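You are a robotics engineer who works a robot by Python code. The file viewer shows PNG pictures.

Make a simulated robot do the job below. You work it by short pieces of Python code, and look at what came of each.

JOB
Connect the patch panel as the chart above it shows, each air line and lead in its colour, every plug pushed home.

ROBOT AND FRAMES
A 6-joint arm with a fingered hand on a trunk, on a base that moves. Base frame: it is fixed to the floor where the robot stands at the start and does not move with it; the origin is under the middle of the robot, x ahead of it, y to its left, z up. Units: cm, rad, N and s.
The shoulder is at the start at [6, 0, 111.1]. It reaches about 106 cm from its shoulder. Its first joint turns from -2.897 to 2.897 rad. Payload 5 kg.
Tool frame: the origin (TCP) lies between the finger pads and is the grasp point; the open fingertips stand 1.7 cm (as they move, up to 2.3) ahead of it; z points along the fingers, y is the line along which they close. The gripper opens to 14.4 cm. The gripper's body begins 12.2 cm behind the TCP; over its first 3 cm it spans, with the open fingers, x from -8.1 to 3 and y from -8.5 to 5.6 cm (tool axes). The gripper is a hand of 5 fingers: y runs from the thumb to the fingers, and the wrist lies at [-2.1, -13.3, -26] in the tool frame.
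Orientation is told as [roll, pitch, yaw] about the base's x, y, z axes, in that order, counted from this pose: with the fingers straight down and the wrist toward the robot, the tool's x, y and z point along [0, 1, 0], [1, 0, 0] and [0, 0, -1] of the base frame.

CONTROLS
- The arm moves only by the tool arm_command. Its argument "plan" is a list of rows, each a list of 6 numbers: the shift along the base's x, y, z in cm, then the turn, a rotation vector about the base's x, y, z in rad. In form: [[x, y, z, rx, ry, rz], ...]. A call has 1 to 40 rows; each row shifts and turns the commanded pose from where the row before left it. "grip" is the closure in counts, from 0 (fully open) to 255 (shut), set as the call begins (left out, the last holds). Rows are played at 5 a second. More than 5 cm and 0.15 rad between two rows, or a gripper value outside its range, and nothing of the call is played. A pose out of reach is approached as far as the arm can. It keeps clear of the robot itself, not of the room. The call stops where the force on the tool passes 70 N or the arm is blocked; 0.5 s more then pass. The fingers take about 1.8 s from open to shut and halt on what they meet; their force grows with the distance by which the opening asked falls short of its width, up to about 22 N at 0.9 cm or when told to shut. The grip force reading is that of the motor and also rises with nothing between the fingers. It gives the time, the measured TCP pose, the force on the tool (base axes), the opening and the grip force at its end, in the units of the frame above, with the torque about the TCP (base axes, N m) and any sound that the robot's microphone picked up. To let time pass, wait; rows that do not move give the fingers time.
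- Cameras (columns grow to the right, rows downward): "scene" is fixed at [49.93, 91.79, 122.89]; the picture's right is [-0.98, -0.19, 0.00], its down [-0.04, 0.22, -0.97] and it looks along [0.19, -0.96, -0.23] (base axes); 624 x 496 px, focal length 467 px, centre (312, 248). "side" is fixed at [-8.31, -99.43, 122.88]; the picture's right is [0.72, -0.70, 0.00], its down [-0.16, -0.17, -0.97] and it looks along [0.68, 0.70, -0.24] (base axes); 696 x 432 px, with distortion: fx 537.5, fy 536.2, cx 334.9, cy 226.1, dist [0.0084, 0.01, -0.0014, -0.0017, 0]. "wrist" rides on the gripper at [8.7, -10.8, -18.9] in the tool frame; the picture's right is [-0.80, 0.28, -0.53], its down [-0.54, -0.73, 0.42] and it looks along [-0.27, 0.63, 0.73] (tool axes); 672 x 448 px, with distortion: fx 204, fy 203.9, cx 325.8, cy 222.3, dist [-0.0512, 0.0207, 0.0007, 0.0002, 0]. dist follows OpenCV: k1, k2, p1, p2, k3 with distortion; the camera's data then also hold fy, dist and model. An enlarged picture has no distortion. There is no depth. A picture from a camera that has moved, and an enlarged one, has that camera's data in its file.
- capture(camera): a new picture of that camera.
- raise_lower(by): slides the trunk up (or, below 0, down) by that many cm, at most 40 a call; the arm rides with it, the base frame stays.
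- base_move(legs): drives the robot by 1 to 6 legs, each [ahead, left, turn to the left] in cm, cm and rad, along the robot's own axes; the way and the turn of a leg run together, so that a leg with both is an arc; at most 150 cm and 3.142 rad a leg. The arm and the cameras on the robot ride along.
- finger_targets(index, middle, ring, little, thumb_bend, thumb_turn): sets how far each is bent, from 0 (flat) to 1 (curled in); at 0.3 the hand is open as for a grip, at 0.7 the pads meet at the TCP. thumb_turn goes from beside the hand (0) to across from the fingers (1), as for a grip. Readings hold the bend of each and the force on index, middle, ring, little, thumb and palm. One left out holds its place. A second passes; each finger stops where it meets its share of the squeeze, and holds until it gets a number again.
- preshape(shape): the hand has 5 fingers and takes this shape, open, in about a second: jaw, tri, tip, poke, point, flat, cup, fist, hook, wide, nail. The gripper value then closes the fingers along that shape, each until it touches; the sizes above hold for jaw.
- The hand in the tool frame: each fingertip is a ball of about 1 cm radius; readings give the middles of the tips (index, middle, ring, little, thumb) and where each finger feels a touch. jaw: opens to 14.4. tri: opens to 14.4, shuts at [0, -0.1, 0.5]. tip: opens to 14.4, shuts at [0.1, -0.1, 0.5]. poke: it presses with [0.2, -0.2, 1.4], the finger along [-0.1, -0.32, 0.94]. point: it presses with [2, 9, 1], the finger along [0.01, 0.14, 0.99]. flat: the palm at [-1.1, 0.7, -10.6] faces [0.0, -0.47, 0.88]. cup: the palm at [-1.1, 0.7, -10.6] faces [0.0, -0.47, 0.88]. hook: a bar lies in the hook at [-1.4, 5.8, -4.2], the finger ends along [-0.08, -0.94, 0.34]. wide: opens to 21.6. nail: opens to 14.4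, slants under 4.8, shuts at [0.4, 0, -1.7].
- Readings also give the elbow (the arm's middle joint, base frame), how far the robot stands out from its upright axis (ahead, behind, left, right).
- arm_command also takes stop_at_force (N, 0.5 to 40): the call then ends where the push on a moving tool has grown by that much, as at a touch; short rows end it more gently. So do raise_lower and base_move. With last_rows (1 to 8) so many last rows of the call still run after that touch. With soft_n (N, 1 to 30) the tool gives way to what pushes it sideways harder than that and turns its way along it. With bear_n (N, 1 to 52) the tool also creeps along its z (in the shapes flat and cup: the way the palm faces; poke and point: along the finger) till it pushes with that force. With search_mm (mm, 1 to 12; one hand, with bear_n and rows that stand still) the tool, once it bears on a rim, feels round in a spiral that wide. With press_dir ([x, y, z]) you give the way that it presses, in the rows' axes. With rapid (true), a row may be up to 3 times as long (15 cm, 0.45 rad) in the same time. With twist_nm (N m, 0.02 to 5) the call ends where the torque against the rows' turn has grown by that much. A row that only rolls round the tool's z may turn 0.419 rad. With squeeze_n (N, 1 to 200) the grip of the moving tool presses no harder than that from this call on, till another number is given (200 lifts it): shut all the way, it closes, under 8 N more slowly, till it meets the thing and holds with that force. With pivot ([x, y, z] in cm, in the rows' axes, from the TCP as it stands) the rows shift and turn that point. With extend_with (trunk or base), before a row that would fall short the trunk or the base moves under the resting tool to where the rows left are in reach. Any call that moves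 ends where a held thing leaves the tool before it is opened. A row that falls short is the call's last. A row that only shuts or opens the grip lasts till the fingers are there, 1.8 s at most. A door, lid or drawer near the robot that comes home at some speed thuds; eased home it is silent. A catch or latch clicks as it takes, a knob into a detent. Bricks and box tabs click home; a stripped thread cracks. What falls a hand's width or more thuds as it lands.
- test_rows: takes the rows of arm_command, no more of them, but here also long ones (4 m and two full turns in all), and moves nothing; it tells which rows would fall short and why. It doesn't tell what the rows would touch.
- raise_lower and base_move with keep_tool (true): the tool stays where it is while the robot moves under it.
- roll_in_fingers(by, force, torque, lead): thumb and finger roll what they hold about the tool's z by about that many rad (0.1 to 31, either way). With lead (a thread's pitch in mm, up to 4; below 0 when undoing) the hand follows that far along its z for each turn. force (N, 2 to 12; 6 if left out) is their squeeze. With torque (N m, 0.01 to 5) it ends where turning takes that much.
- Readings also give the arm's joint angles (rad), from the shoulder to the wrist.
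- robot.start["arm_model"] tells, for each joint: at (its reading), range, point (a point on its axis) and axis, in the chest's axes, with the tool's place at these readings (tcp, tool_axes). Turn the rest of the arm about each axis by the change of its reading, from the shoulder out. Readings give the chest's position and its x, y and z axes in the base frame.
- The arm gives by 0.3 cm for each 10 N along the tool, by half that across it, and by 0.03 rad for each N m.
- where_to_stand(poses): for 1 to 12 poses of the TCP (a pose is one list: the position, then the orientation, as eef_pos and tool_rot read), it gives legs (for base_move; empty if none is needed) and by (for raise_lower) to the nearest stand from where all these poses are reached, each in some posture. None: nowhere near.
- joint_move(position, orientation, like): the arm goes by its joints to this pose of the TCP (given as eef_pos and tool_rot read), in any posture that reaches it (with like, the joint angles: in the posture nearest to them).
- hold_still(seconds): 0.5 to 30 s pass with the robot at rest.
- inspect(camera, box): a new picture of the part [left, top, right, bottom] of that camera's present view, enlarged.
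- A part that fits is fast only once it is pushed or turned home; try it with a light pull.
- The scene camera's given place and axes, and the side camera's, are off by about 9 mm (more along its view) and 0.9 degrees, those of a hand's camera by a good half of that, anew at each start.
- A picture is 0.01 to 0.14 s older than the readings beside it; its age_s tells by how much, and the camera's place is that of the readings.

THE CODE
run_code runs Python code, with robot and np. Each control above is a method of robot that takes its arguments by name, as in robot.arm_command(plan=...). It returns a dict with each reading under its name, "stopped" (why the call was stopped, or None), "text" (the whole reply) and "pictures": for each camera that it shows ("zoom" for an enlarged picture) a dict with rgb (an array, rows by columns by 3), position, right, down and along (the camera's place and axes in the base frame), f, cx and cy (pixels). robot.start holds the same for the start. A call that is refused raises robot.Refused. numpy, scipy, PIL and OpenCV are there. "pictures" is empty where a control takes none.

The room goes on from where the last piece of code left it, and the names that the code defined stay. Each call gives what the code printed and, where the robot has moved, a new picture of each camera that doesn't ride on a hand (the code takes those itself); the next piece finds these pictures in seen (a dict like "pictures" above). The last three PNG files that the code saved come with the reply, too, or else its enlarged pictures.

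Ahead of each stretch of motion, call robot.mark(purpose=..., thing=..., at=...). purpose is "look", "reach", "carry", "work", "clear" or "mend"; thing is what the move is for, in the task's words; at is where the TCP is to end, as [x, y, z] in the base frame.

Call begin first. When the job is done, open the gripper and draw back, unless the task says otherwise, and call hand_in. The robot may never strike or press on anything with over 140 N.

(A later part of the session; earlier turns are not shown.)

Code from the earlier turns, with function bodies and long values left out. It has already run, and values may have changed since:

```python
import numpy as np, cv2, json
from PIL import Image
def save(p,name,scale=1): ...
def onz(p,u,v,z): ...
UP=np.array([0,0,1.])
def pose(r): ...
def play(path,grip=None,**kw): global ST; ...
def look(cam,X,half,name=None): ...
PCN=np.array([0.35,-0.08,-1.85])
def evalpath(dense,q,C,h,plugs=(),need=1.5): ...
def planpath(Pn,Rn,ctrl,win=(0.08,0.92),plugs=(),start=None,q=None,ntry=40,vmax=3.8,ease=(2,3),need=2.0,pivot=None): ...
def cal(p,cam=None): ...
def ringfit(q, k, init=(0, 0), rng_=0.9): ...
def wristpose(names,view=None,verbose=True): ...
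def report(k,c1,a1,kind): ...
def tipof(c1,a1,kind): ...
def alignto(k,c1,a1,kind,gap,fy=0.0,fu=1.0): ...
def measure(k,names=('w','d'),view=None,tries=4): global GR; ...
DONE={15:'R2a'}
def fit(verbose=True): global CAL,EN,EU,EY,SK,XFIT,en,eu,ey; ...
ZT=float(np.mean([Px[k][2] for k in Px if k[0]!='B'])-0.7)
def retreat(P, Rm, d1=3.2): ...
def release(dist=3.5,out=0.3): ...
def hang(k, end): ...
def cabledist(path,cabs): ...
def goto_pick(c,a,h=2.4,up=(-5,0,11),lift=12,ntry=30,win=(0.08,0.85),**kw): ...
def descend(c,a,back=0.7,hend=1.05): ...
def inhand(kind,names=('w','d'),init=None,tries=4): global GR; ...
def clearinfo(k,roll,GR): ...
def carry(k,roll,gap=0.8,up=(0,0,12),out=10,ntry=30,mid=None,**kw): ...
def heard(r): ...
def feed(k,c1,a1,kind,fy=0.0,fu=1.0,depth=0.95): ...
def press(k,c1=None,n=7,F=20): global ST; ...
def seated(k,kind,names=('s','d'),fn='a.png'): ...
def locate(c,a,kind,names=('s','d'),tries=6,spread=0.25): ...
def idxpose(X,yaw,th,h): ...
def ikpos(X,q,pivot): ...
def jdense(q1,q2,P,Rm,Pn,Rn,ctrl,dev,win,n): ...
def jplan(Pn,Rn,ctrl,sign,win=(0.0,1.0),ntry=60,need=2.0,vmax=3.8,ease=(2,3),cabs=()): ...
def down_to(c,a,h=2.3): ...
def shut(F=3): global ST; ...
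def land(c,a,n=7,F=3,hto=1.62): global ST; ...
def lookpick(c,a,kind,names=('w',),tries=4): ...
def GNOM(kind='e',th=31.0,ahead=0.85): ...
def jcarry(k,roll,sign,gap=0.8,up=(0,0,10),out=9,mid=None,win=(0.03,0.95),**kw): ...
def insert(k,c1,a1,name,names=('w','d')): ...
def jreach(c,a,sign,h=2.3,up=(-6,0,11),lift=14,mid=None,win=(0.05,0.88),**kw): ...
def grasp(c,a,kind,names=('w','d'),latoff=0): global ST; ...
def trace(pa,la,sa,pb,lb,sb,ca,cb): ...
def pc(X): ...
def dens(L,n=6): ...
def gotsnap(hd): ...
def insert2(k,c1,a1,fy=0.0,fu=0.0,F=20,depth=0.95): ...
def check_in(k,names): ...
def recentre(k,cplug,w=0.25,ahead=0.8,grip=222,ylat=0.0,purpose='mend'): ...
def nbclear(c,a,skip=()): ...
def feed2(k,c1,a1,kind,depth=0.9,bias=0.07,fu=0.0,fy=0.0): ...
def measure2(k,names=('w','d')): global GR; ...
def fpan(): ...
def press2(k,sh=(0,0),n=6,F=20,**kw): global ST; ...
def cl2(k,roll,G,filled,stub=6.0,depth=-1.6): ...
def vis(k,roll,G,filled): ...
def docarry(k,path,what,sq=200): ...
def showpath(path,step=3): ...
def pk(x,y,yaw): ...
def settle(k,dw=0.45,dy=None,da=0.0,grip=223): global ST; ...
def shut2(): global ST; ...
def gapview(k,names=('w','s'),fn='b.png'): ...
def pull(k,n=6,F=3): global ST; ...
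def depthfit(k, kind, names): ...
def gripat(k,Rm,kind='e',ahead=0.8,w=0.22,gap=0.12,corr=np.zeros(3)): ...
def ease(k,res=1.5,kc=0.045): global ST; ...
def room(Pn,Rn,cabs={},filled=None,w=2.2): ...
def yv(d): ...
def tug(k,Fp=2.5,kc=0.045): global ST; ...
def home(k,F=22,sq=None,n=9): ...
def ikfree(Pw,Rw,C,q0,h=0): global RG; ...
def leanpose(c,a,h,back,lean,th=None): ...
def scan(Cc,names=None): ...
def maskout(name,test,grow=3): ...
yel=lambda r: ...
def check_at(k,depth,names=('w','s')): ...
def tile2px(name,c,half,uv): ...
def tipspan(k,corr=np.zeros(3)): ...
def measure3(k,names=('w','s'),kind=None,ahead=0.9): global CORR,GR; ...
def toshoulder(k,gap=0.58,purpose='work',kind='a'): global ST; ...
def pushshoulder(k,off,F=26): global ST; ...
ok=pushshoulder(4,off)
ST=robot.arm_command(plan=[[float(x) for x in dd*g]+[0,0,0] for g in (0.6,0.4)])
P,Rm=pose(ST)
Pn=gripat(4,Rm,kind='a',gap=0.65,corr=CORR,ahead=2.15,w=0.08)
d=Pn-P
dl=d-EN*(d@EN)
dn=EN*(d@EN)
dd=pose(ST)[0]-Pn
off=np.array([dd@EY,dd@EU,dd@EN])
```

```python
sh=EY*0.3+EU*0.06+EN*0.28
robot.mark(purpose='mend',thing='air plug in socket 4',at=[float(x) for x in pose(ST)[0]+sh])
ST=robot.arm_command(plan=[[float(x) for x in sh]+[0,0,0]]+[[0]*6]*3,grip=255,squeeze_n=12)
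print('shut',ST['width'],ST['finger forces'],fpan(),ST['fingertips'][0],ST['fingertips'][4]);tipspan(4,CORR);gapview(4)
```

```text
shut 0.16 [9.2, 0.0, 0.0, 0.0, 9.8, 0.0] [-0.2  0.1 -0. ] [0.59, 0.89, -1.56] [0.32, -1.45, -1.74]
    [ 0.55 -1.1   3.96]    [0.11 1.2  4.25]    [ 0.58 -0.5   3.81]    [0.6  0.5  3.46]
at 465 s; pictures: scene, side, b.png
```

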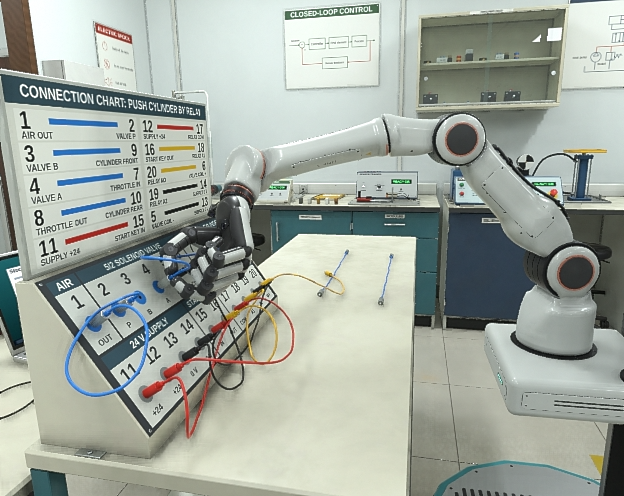

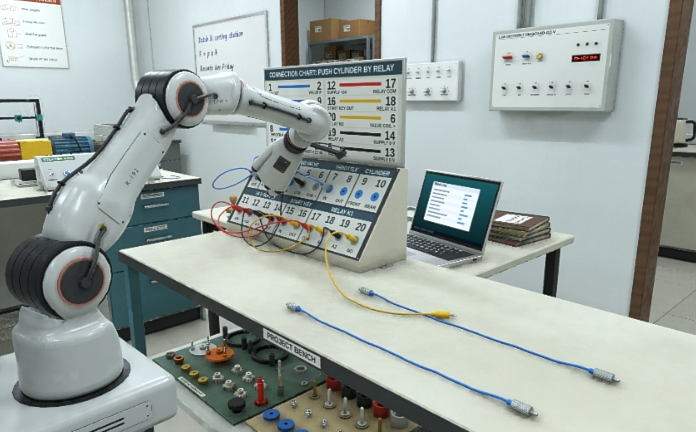

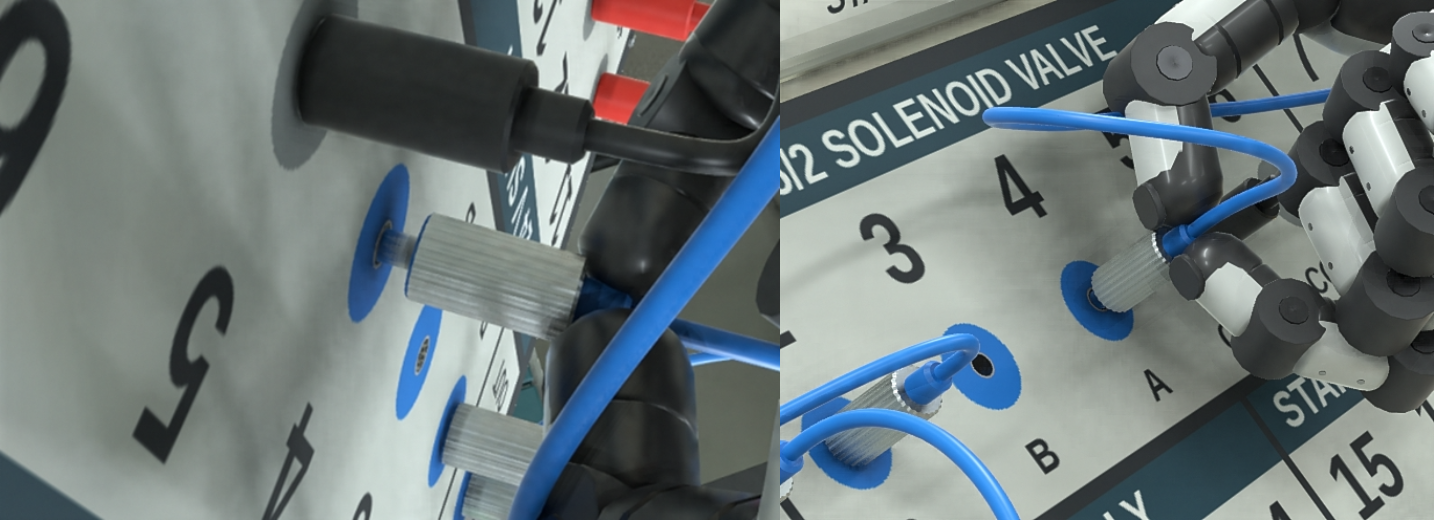

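```python
robot.mark(purpose='work',thing='air plug into socket 4',at=[float(x) for x in pose(ST)[0]-EN*0.7-EY*0.35])
hd=press2(4,(-0.38,0.0),n=9,F=26,grip=255,squeeze_n=200);tipspan(4,CORR)
ok=gotsnap(hd);print('snap',ok)
if ok: tug(4,Fp=1.0,kc=0.055)
gapview(4)
```

```text
press: F(y,u,n) [  6.2 -10.   26.5] moved [-0.04 -0.03 -0.56] ff 39.9 18.8 w 0.2 [0.92, 1.08, -1.56] [0.09, -1.2, -1.91] stopped None []
    [ 0.39 -1.36  3.13]    [0.08 0.93 3.96]    [ 0.55 -0.73  2.54]    [0.38 0.1  3.31]
snap False
at 467 s; pictures: scene, side, b.png
```

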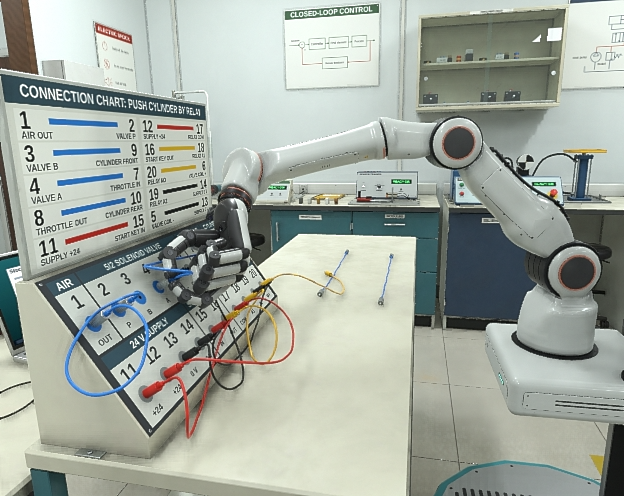

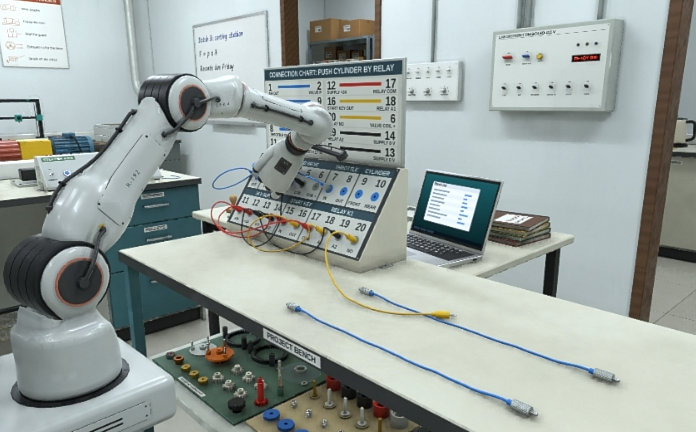

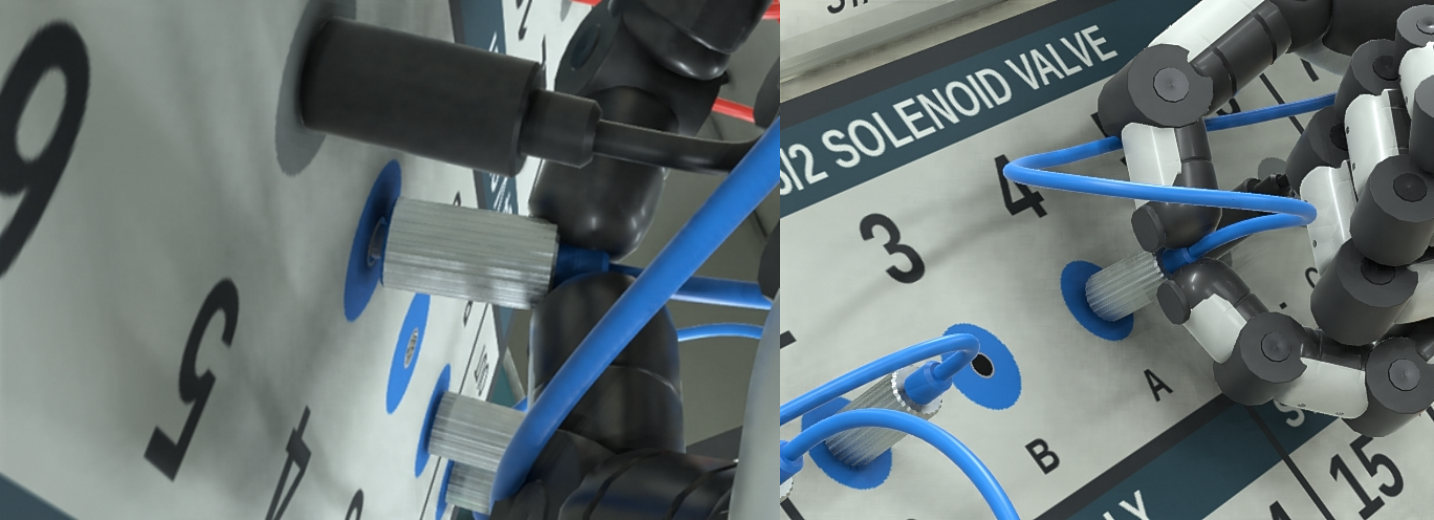

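```python
c2,a2=check_at(4,0.65);print(ST['moment'],ST['touch'])
```

```text
wrist rings [2, 3, 4, 2, 3, 4, 5, 6, 12, 13, 14, 15] corr [ 0.134  0.023  0.156 -0.001  0.003 -0.   ] res 0.021905895854902546
tip (y,u,n) [-0.3   0.06 -0.65] axis err deg (y,u) [-6.2  4.3] tool c [ 2.361 -0.448 -0.817] a [ 0.895 -0.12   0.43 ]
[0.01, 0.37, -0.33] [[1.27, 0.48, -1.03], None, None, None, [0.6, -0.35, -1.44]]
at 467 s; pictures: a.png
```

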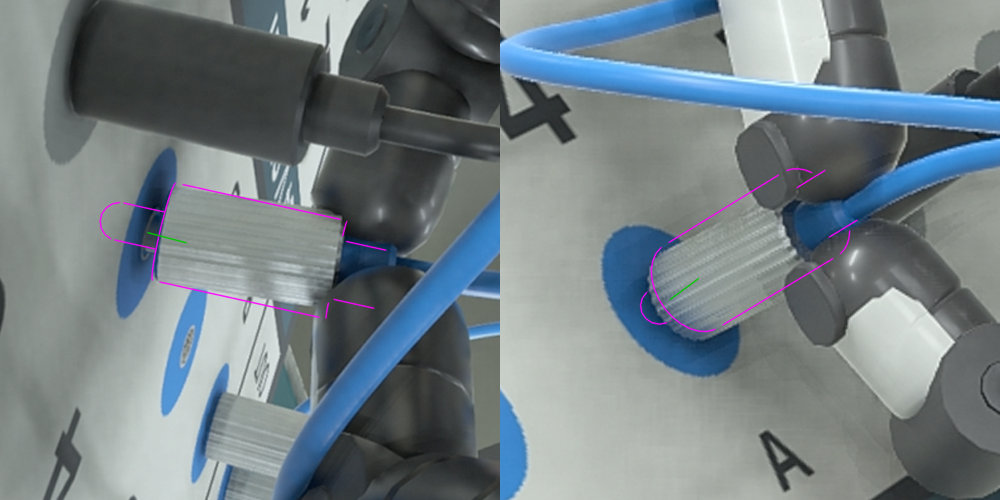

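```python
hd=press2(4,(-0.18,0.18),n=6,F=30);tipspan(4,CORR)
ok=gotsnap(hd);print('snap',ok)
if ok: tug(4,Fp=1.0,kc=0.05)
gapview(4)
```

```text
press: F(y,u,n) [ 5.8 -9.3 30.6] moved [-0.07  0.05 -0.2 ] ff 42.4 18.5 w 0.25 [0.92, 1.08, -1.56] [0.01, -1.09, -1.89] stopped None ['heard: snap']
    [ 0.32 -1.31  2.94]    [0.09 0.89 3.82]    [ 0.39 -0.71  2.36]    [0.25 0.19 3.13]
snap True
tug: F [ 5.3 -2.6  4.4] moved 0.27 []
at 470 s; pictures: scene, side, b.png
```

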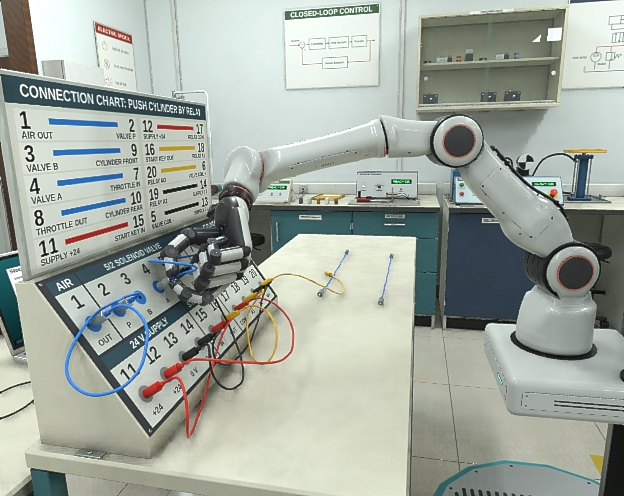

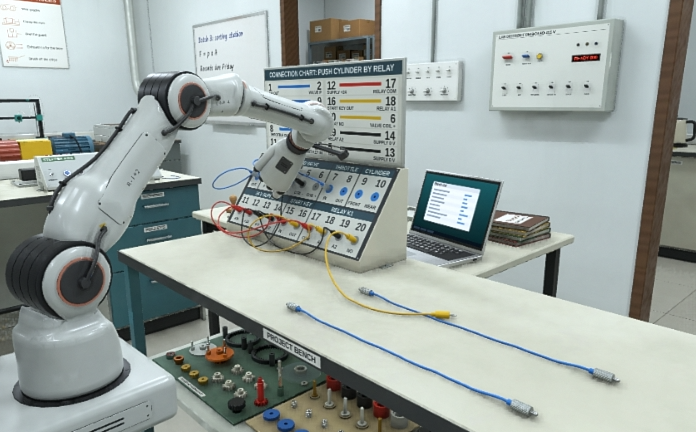

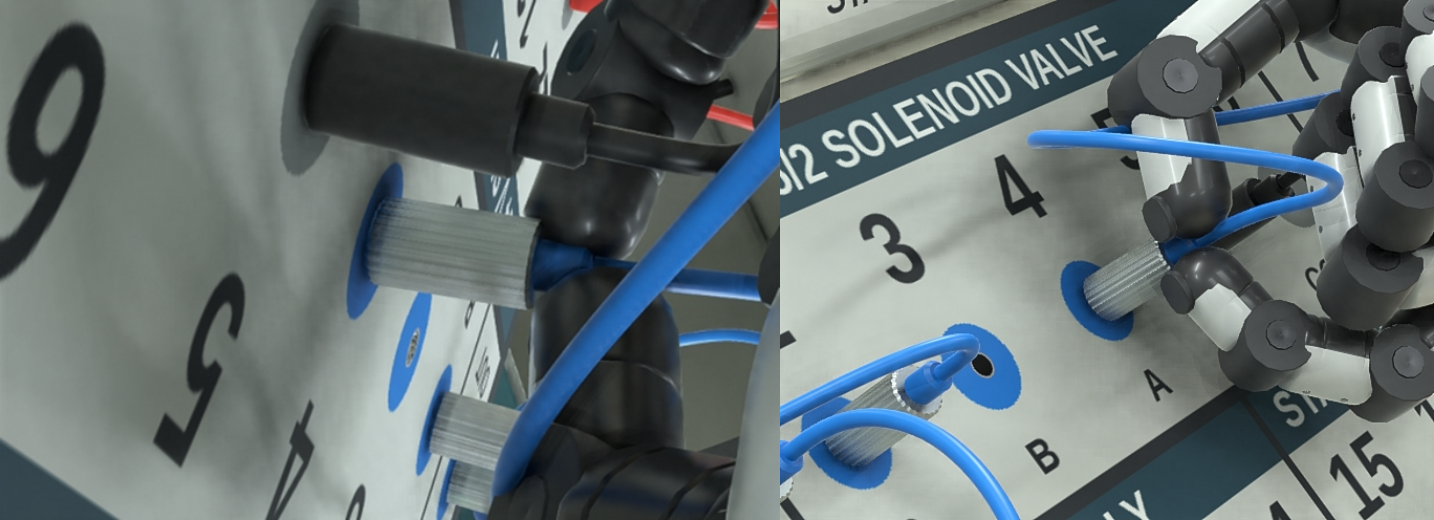

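```python
release(dist=3.2);DONE[4]='B3b';gapview(4)
```

```text
t 473.0 stopped None pos [ 84.77  20.51 102.35] err [-0.15 -0.47  0.26] rot err [-0.001 -0.007 -0.002] F [0.5, 0.3, 0.2] w 2.41 ff [0.0, 0.0, 0.1, 0.0, 0.0, 0.0] q [-0.15  0.51  1.31  0.53  1.44  1.95] chest z 96.07
at 473 s; pictures: scene, side, b.png
```

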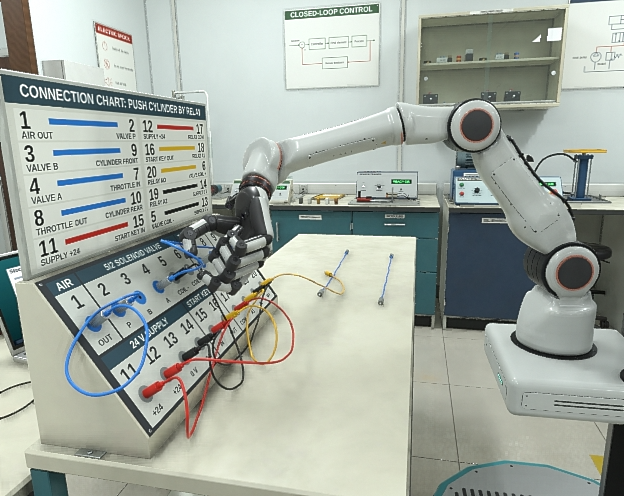

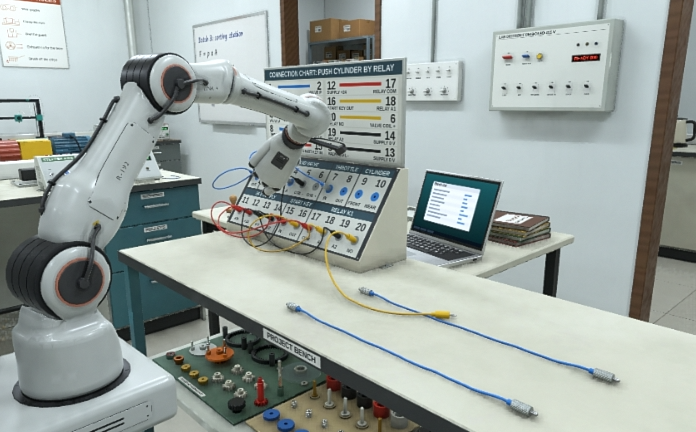

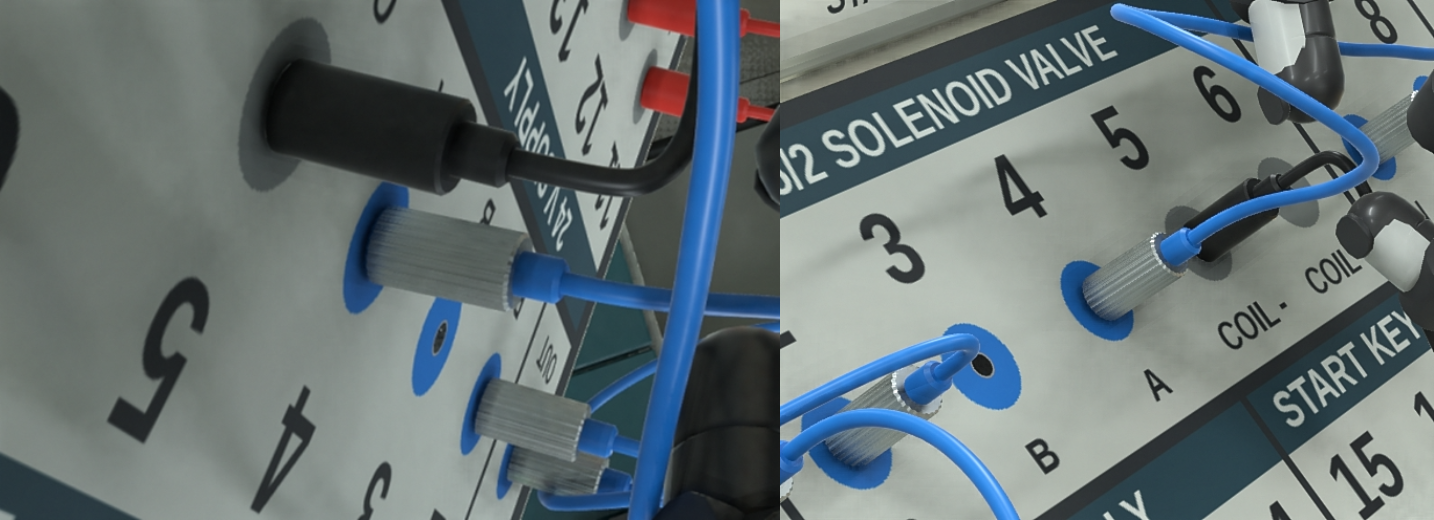

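```python
X=SK[5]+EN*5
T=[look('scene',X,11,'s'),look('side',X,14,'d'),robot.capture(camera='wrist')['pictures']['wrist']]
Image.fromarray(np.hstack([cv2.resize(p['rgb'],(int(p['rgb'].shape[1]*560/p['rgb'].shape[0]),560)) for p in T[:2]])).save('a.png')
Image.fromarray(cv2.resize(T[2]['rgb'],None,fx=1.6,fy=1.6)).save('b.png')
P,Rm=pose(ST)
for t in ST['fingertips']:
    X=P+Rm@t-SK[4];print(np.round([X@EY,X@EU,X@EN],1))
print(EY,EU,EN)
```

```text
[-2.4 -2.8  7.4]
[-6.4 -0.6 11.4]
[-6.4 -0.2 14. ]
[-6.3  0.1 15.9]
[-3.4  1.7  7.5]
[0.03 1.   0.  ] [ 0.575 -0.017  0.818] [-0.818  0.025  0.575]
at 473 s; pictures: a.png, b.png
```

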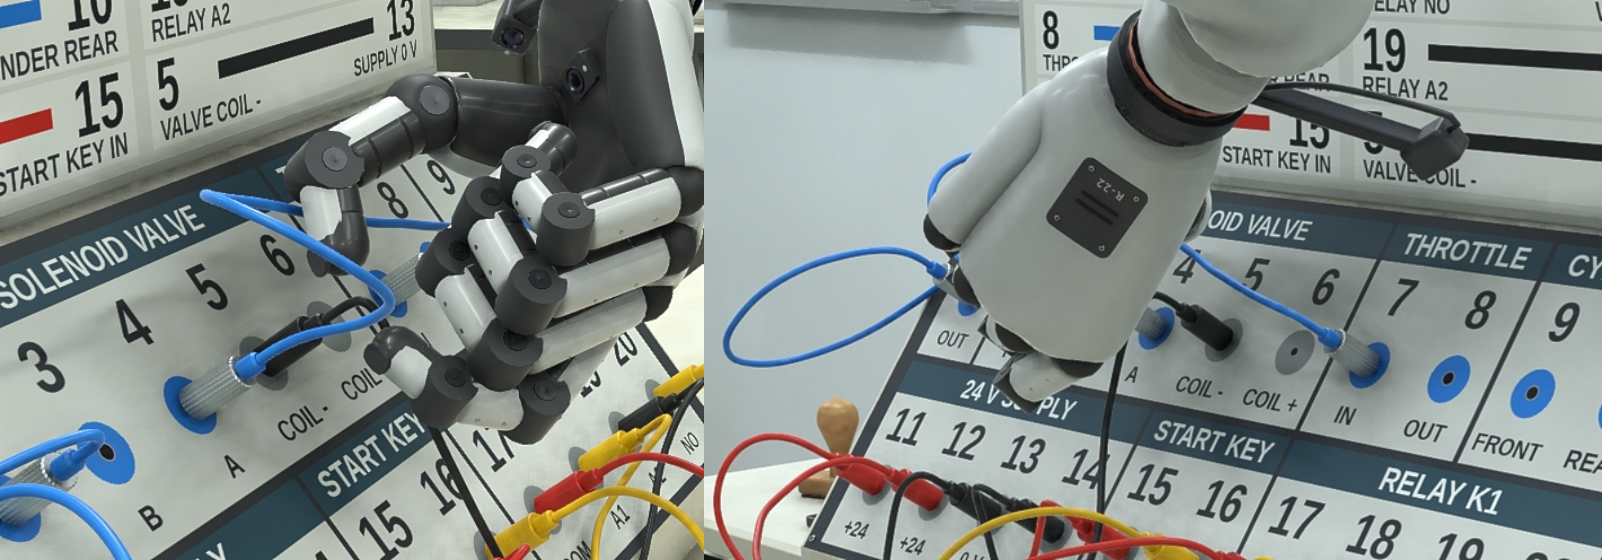

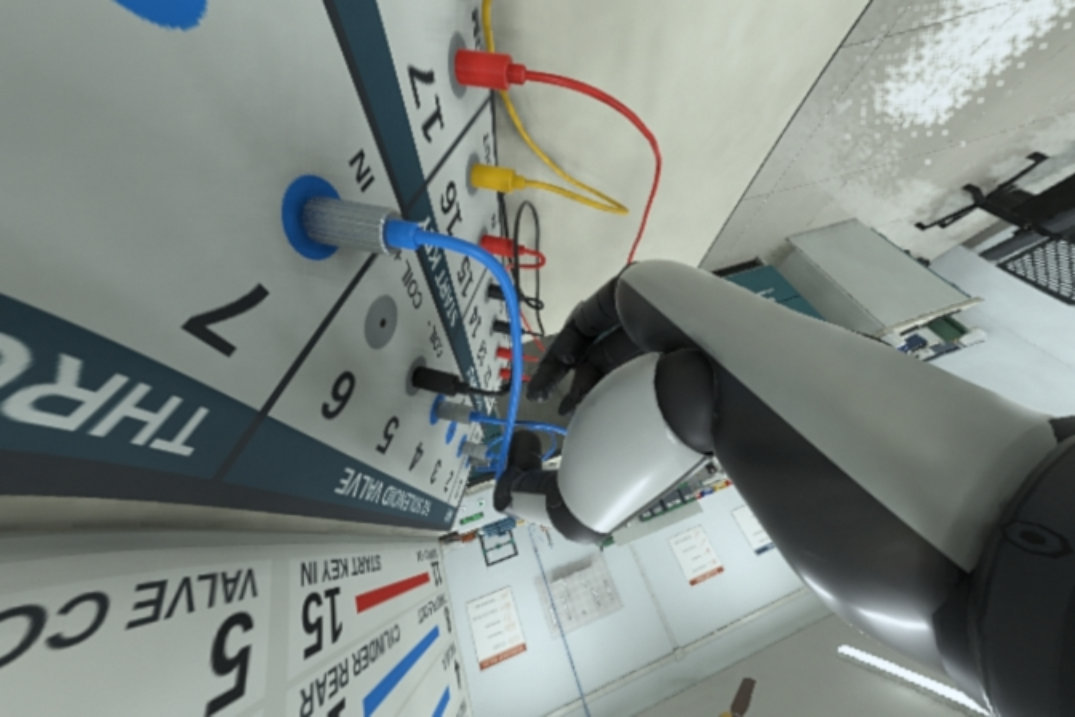

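```python
c,a=locate(np.array([71.2,-44.5,ZT+0.7]),yv(-71),'e',('s','d'))
p=look('side',c,9,'d');save(p,'b.png') if False else Image.fromarray(p['rgb']).resize((1044,648)).save('b.png')
```

```text
plug [ 71.64  -45.028  82.695] [ 0.619 -0.785  0.   ] yaw -51.8 score 108
at 473 s; pictures: a.png, b.png
```

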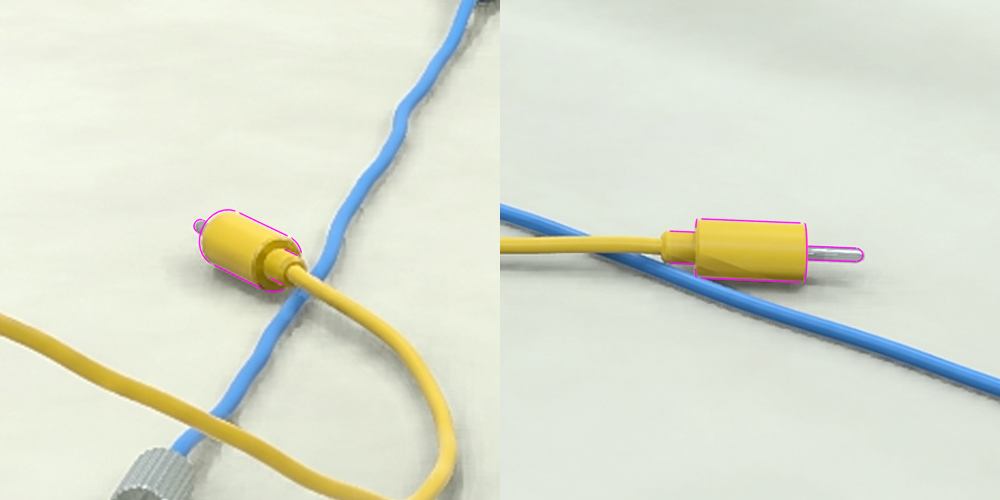

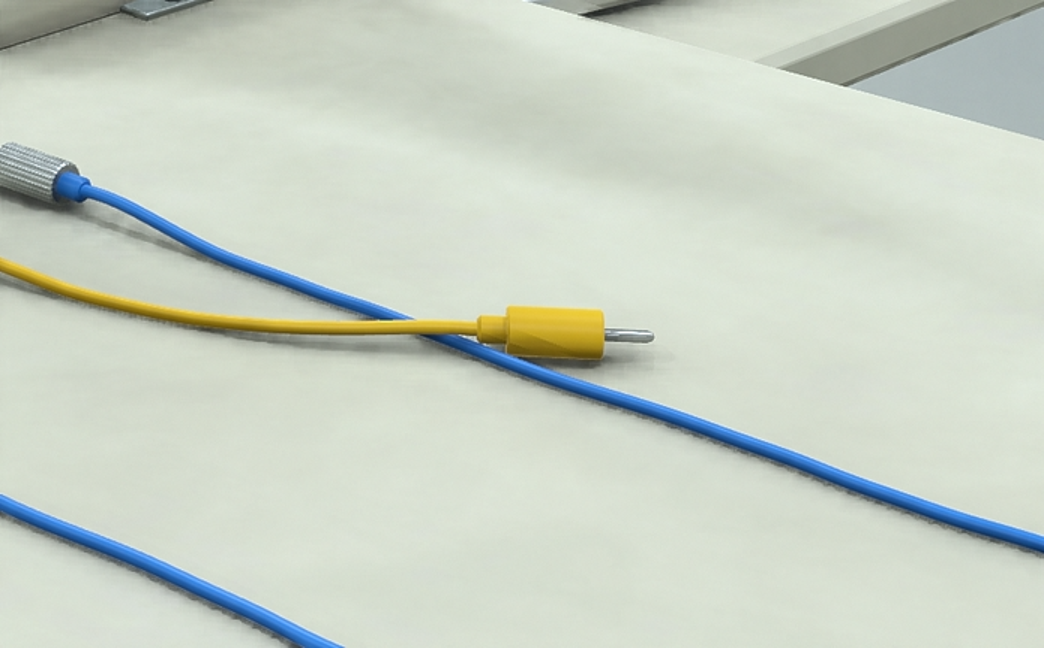

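```python
q=cal(p,'side');h_,w_=p['rgb'].shape[:2];sc=w_/1044
H=np.array([onz(q,u*sc,v*sc,ZT+0.2) for u,v in ((380,311),(460,344),(520,368),(600,394),(700,427))])
l=np.cross(a,UP);print(H.round(2));print(np.round([[(x-c)@a,(x-c)@l] for x in H],2))
cY,aY=c.copy(),a.copy()
cg=c+a*0.15-l*0.3
path=jreach(cg,a,+1,up=tuple(EN*9-EY*5),lift=14,h=2.6)
showpath(path,2)
```

```text
[[ 70.54 -39.92  82.2 ]
 [ 70.2  -42.93  82.2 ]
 [ 70.   -45.08  82.2 ]
 [ 70.07 -47.61  82.2 ]
 [ 70.13 -50.66  82.2 ]]
[[-4.69 -2.29]
 [-2.54 -0.17]
 [-0.98  1.32]
 [ 1.05  2.83]
 [ 3.49  4.68]]
jplan cost 22.0 dev [-0.37  0.26 -0.17] rows 22 clear [1.7 6.4 2.4] from [-0.15  0.51  1.31  0.53  1.44  1.95] to [ 0.22  0.55  1.64 -1.31  1.44  2.48] | every row is in reach
[ 83.1  17.9 103.1] z [ 0.55  0.82 -0.18] a [ 0.79 -0.13 -0.6 ] [15.1  7.5  3. ]
[ 80.4  12.  103.9] z [ 0.54  0.79 -0.3 ] a [ 0.81 -0.21 -0.55] [16.   9.9  6.6]
[ 78.6   5.  103.6] z [ 0.53  0.71 -0.46] a [ 0.82 -0.32 -0.48] [16.3 11.   6.3]
[ 77.2  -1.9 102.7] z [ 0.53  0.59 -0.61] a [ 0.81 -0.42 -0.41] [16.1 11.7  7.6]
[ 76.1  -8.7 101.5] z [ 0.52  0.43 -0.74] a [ 0.78 -0.52 -0.34] [15.5 11.5  7.5]
[ 75.1 -15.5 100.1] z [ 0.49  0.24 -0.83] a [ 0.75 -0.61 -0.25] [14.7 10.7  8.8]
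[ 74.2 -22.2  98.3] z [ 0.46  0.05 -0.89] a [ 0.71 -0.68 -0.16] [13.7  9.9 10.1]
[ 73.4 -28.8  96.2] z [ 0.42 -0.12 -0.9 ] a [ 0.67 -0.74 -0.07] [12.3 11.9 13.3]
[ 72.7 -35.3  93.6] z [ 0.39 -0.28 -0.88] a [ 0.64 -0.76  0.03] [10.2 16.2 17.7]
[ 71.9 -41.4  89.9] z [ 0.38 -0.39 -0.84] a [ 0.63 -0.77  0.12] [ 6.8 14.5 14.7]
[ 71.5 -44.2  85.6] z [ 0.34 -0.42 -0.84] a [ 0.62 -0.77  0.12] [ 2.8 12.3 12.1]
at 473 s; pictures: scene, side
```

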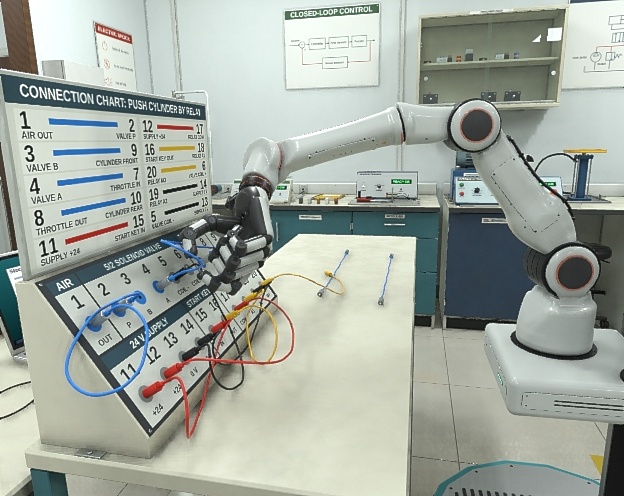

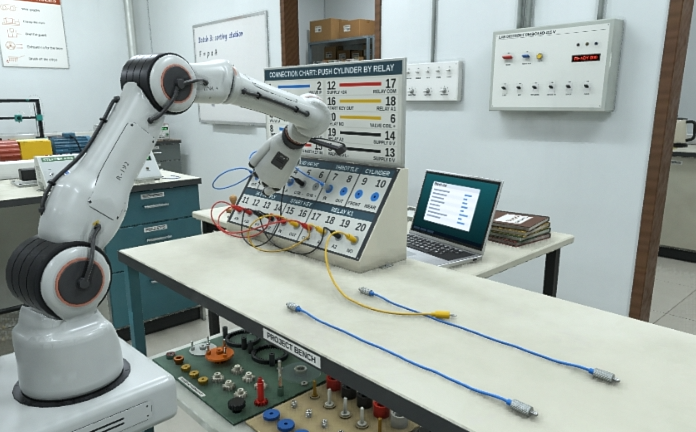

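```python
robot.mark(purpose='reach',thing='yellow lead plug',at=[float(x) for x in path[-1][0]])
play(path,grip=216)
c,a=locate(cY,aY,'e',('w','d'),tries=4,spread=0.15);print(c-cY)
P,Rm=pose(ST)
for t in (ST['fingertips'][0],ST['fingertips'][4]):
    X=P+Rm@t;print(np.round([(X-c)@a,(X-c)@l,X[2]-ZT],2))
```

```text
t 478.4 stopped None pos [ 71.85 -44.54  82.7 ] err [ 0.    0.39 -0.14] rot err [-0.001  0.004  0.004] F [-0.1, 0.2, 0.4] w 2.15 ff [0.1, 0.0, 0.0, 0.0, 0.0, 0.0] q [ 0.21  0.55  1.64 -1.31  1.45  2.48] chest z 96.14
plug [ 71.494 -45.106  82.695] [ 0.634 -0.774  0.   ] yaw -50.7 score 80
[-0.146 -0.077  0.   ]
[-0.74  1.42  2.23]
[-0.88 -2.84  2.36]
at 478 s; pictures: scene, side, a.png
```

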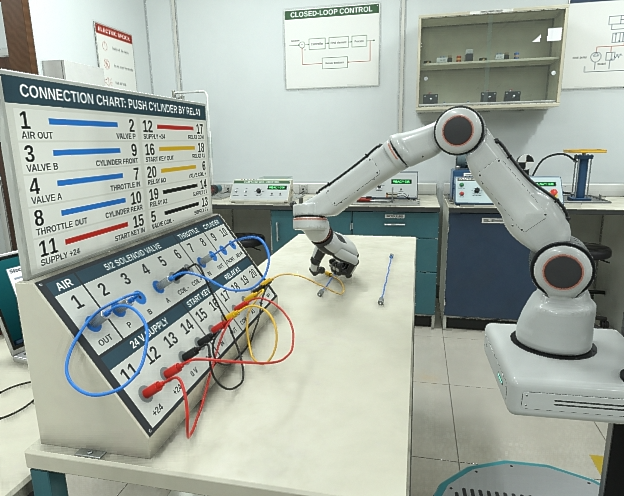

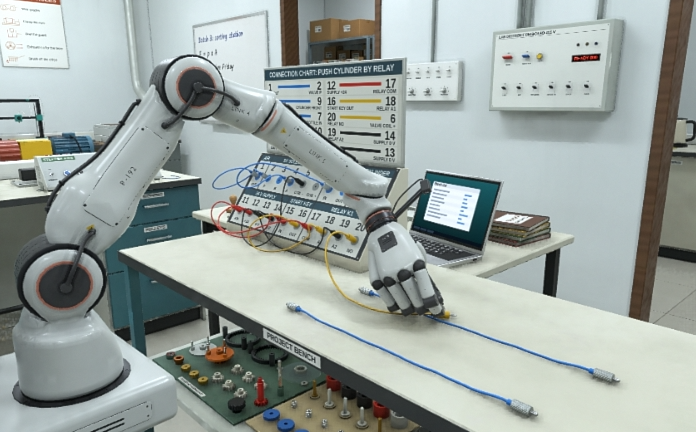

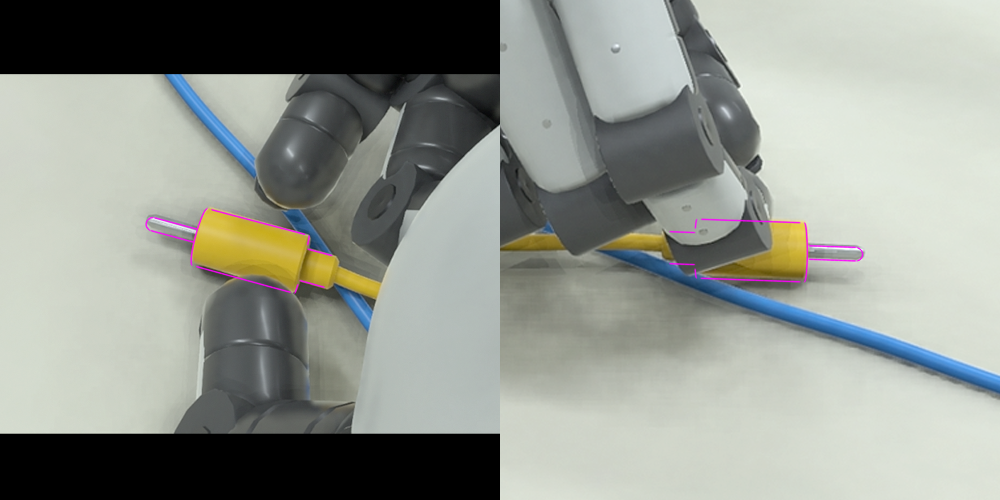

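```python
l=np.cross(a,UP)
ok=grasp(c+a*0.15,a,'e',('w','d'),latoff=-0.38)
```

```text
landed h 1.55 along -0.68 lat -0.06 F [0.1, -0.1, 3.1] [-0.19, -0.2, 2.44] ff [0.0, 0.0, 0.1, 0.0, 0.0, 0.0] touch None
{'t': 481.9, 'stopped': None, 'eef_pos': [71.86, -45.13, 81.65], 'force': [-1.8, -0.3, 3.8], 'mean force': [-0.67, -0.47, 2.64], 'width': 0.93, 'grip_force': 5.1, 'finger forces': [3.4, 0.0, 0.1, 0.1, 3.1, 0.0], 'touch': [[0.32, 0.53, -1.03], None, None, None, [0.09, -0.71, -1.54]]} tips [0.52, 1.42, -1.71] [0.45, -1.68, -1.96] []
at 482 s; pictures: scene, side, a.png
```

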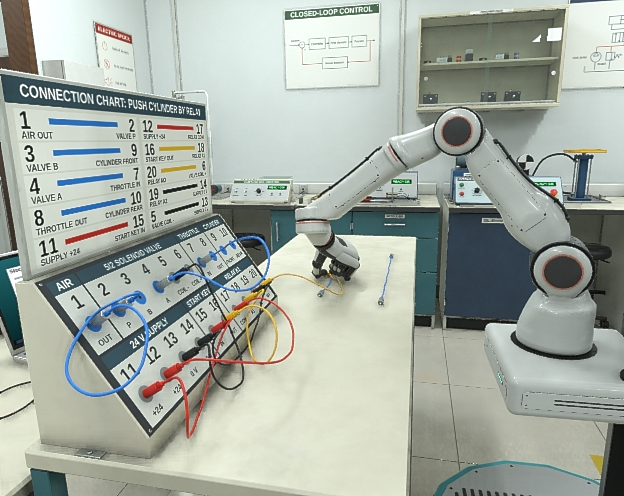

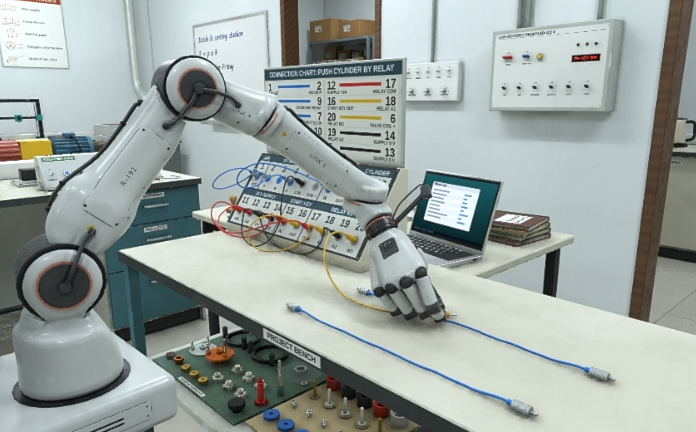

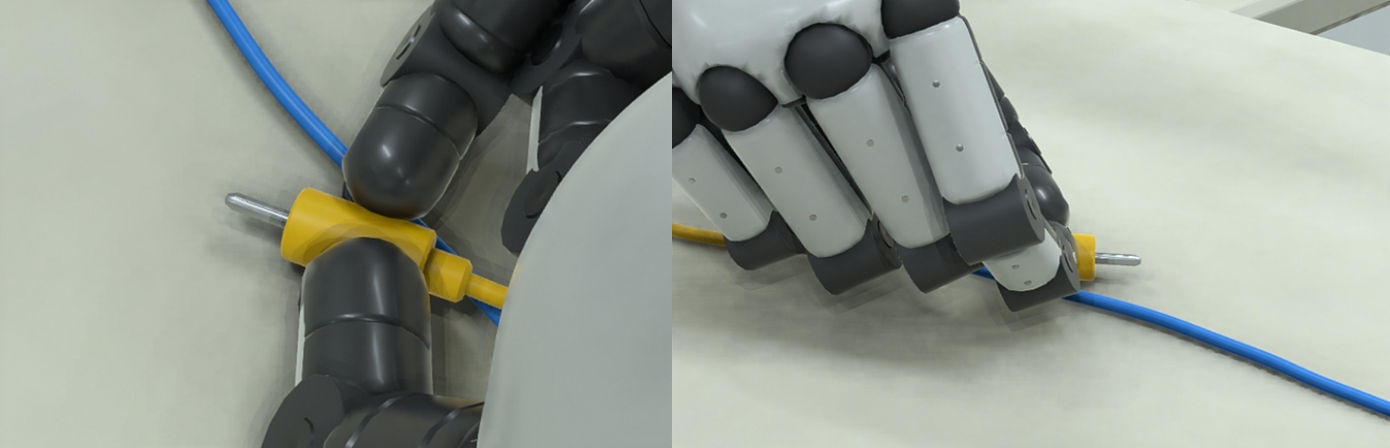

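```python
X=SK[6]+EN*7
ps_=look('scene',X,14,'s');pd_=look('side',X,14,'d')
Image.fromarray(cv2.resize(ps_['rgb'],None,fx=2,fy=2)).save('a.png');Image.fromarray(cv2.resize(pd_['rgb'],None,fx=2,fy=2)).save('b.png')
P,Rm=pose(ST);pw_=look('wrist',P+Rm@PCN,2.0,'w');Image.fromarray(cv2.resize(pw_['rgb'],None,fx=1.5,fy=1.5)).save('c.png')
```

```text
at 482 s; pictures: a.png, b.png, c.png
```

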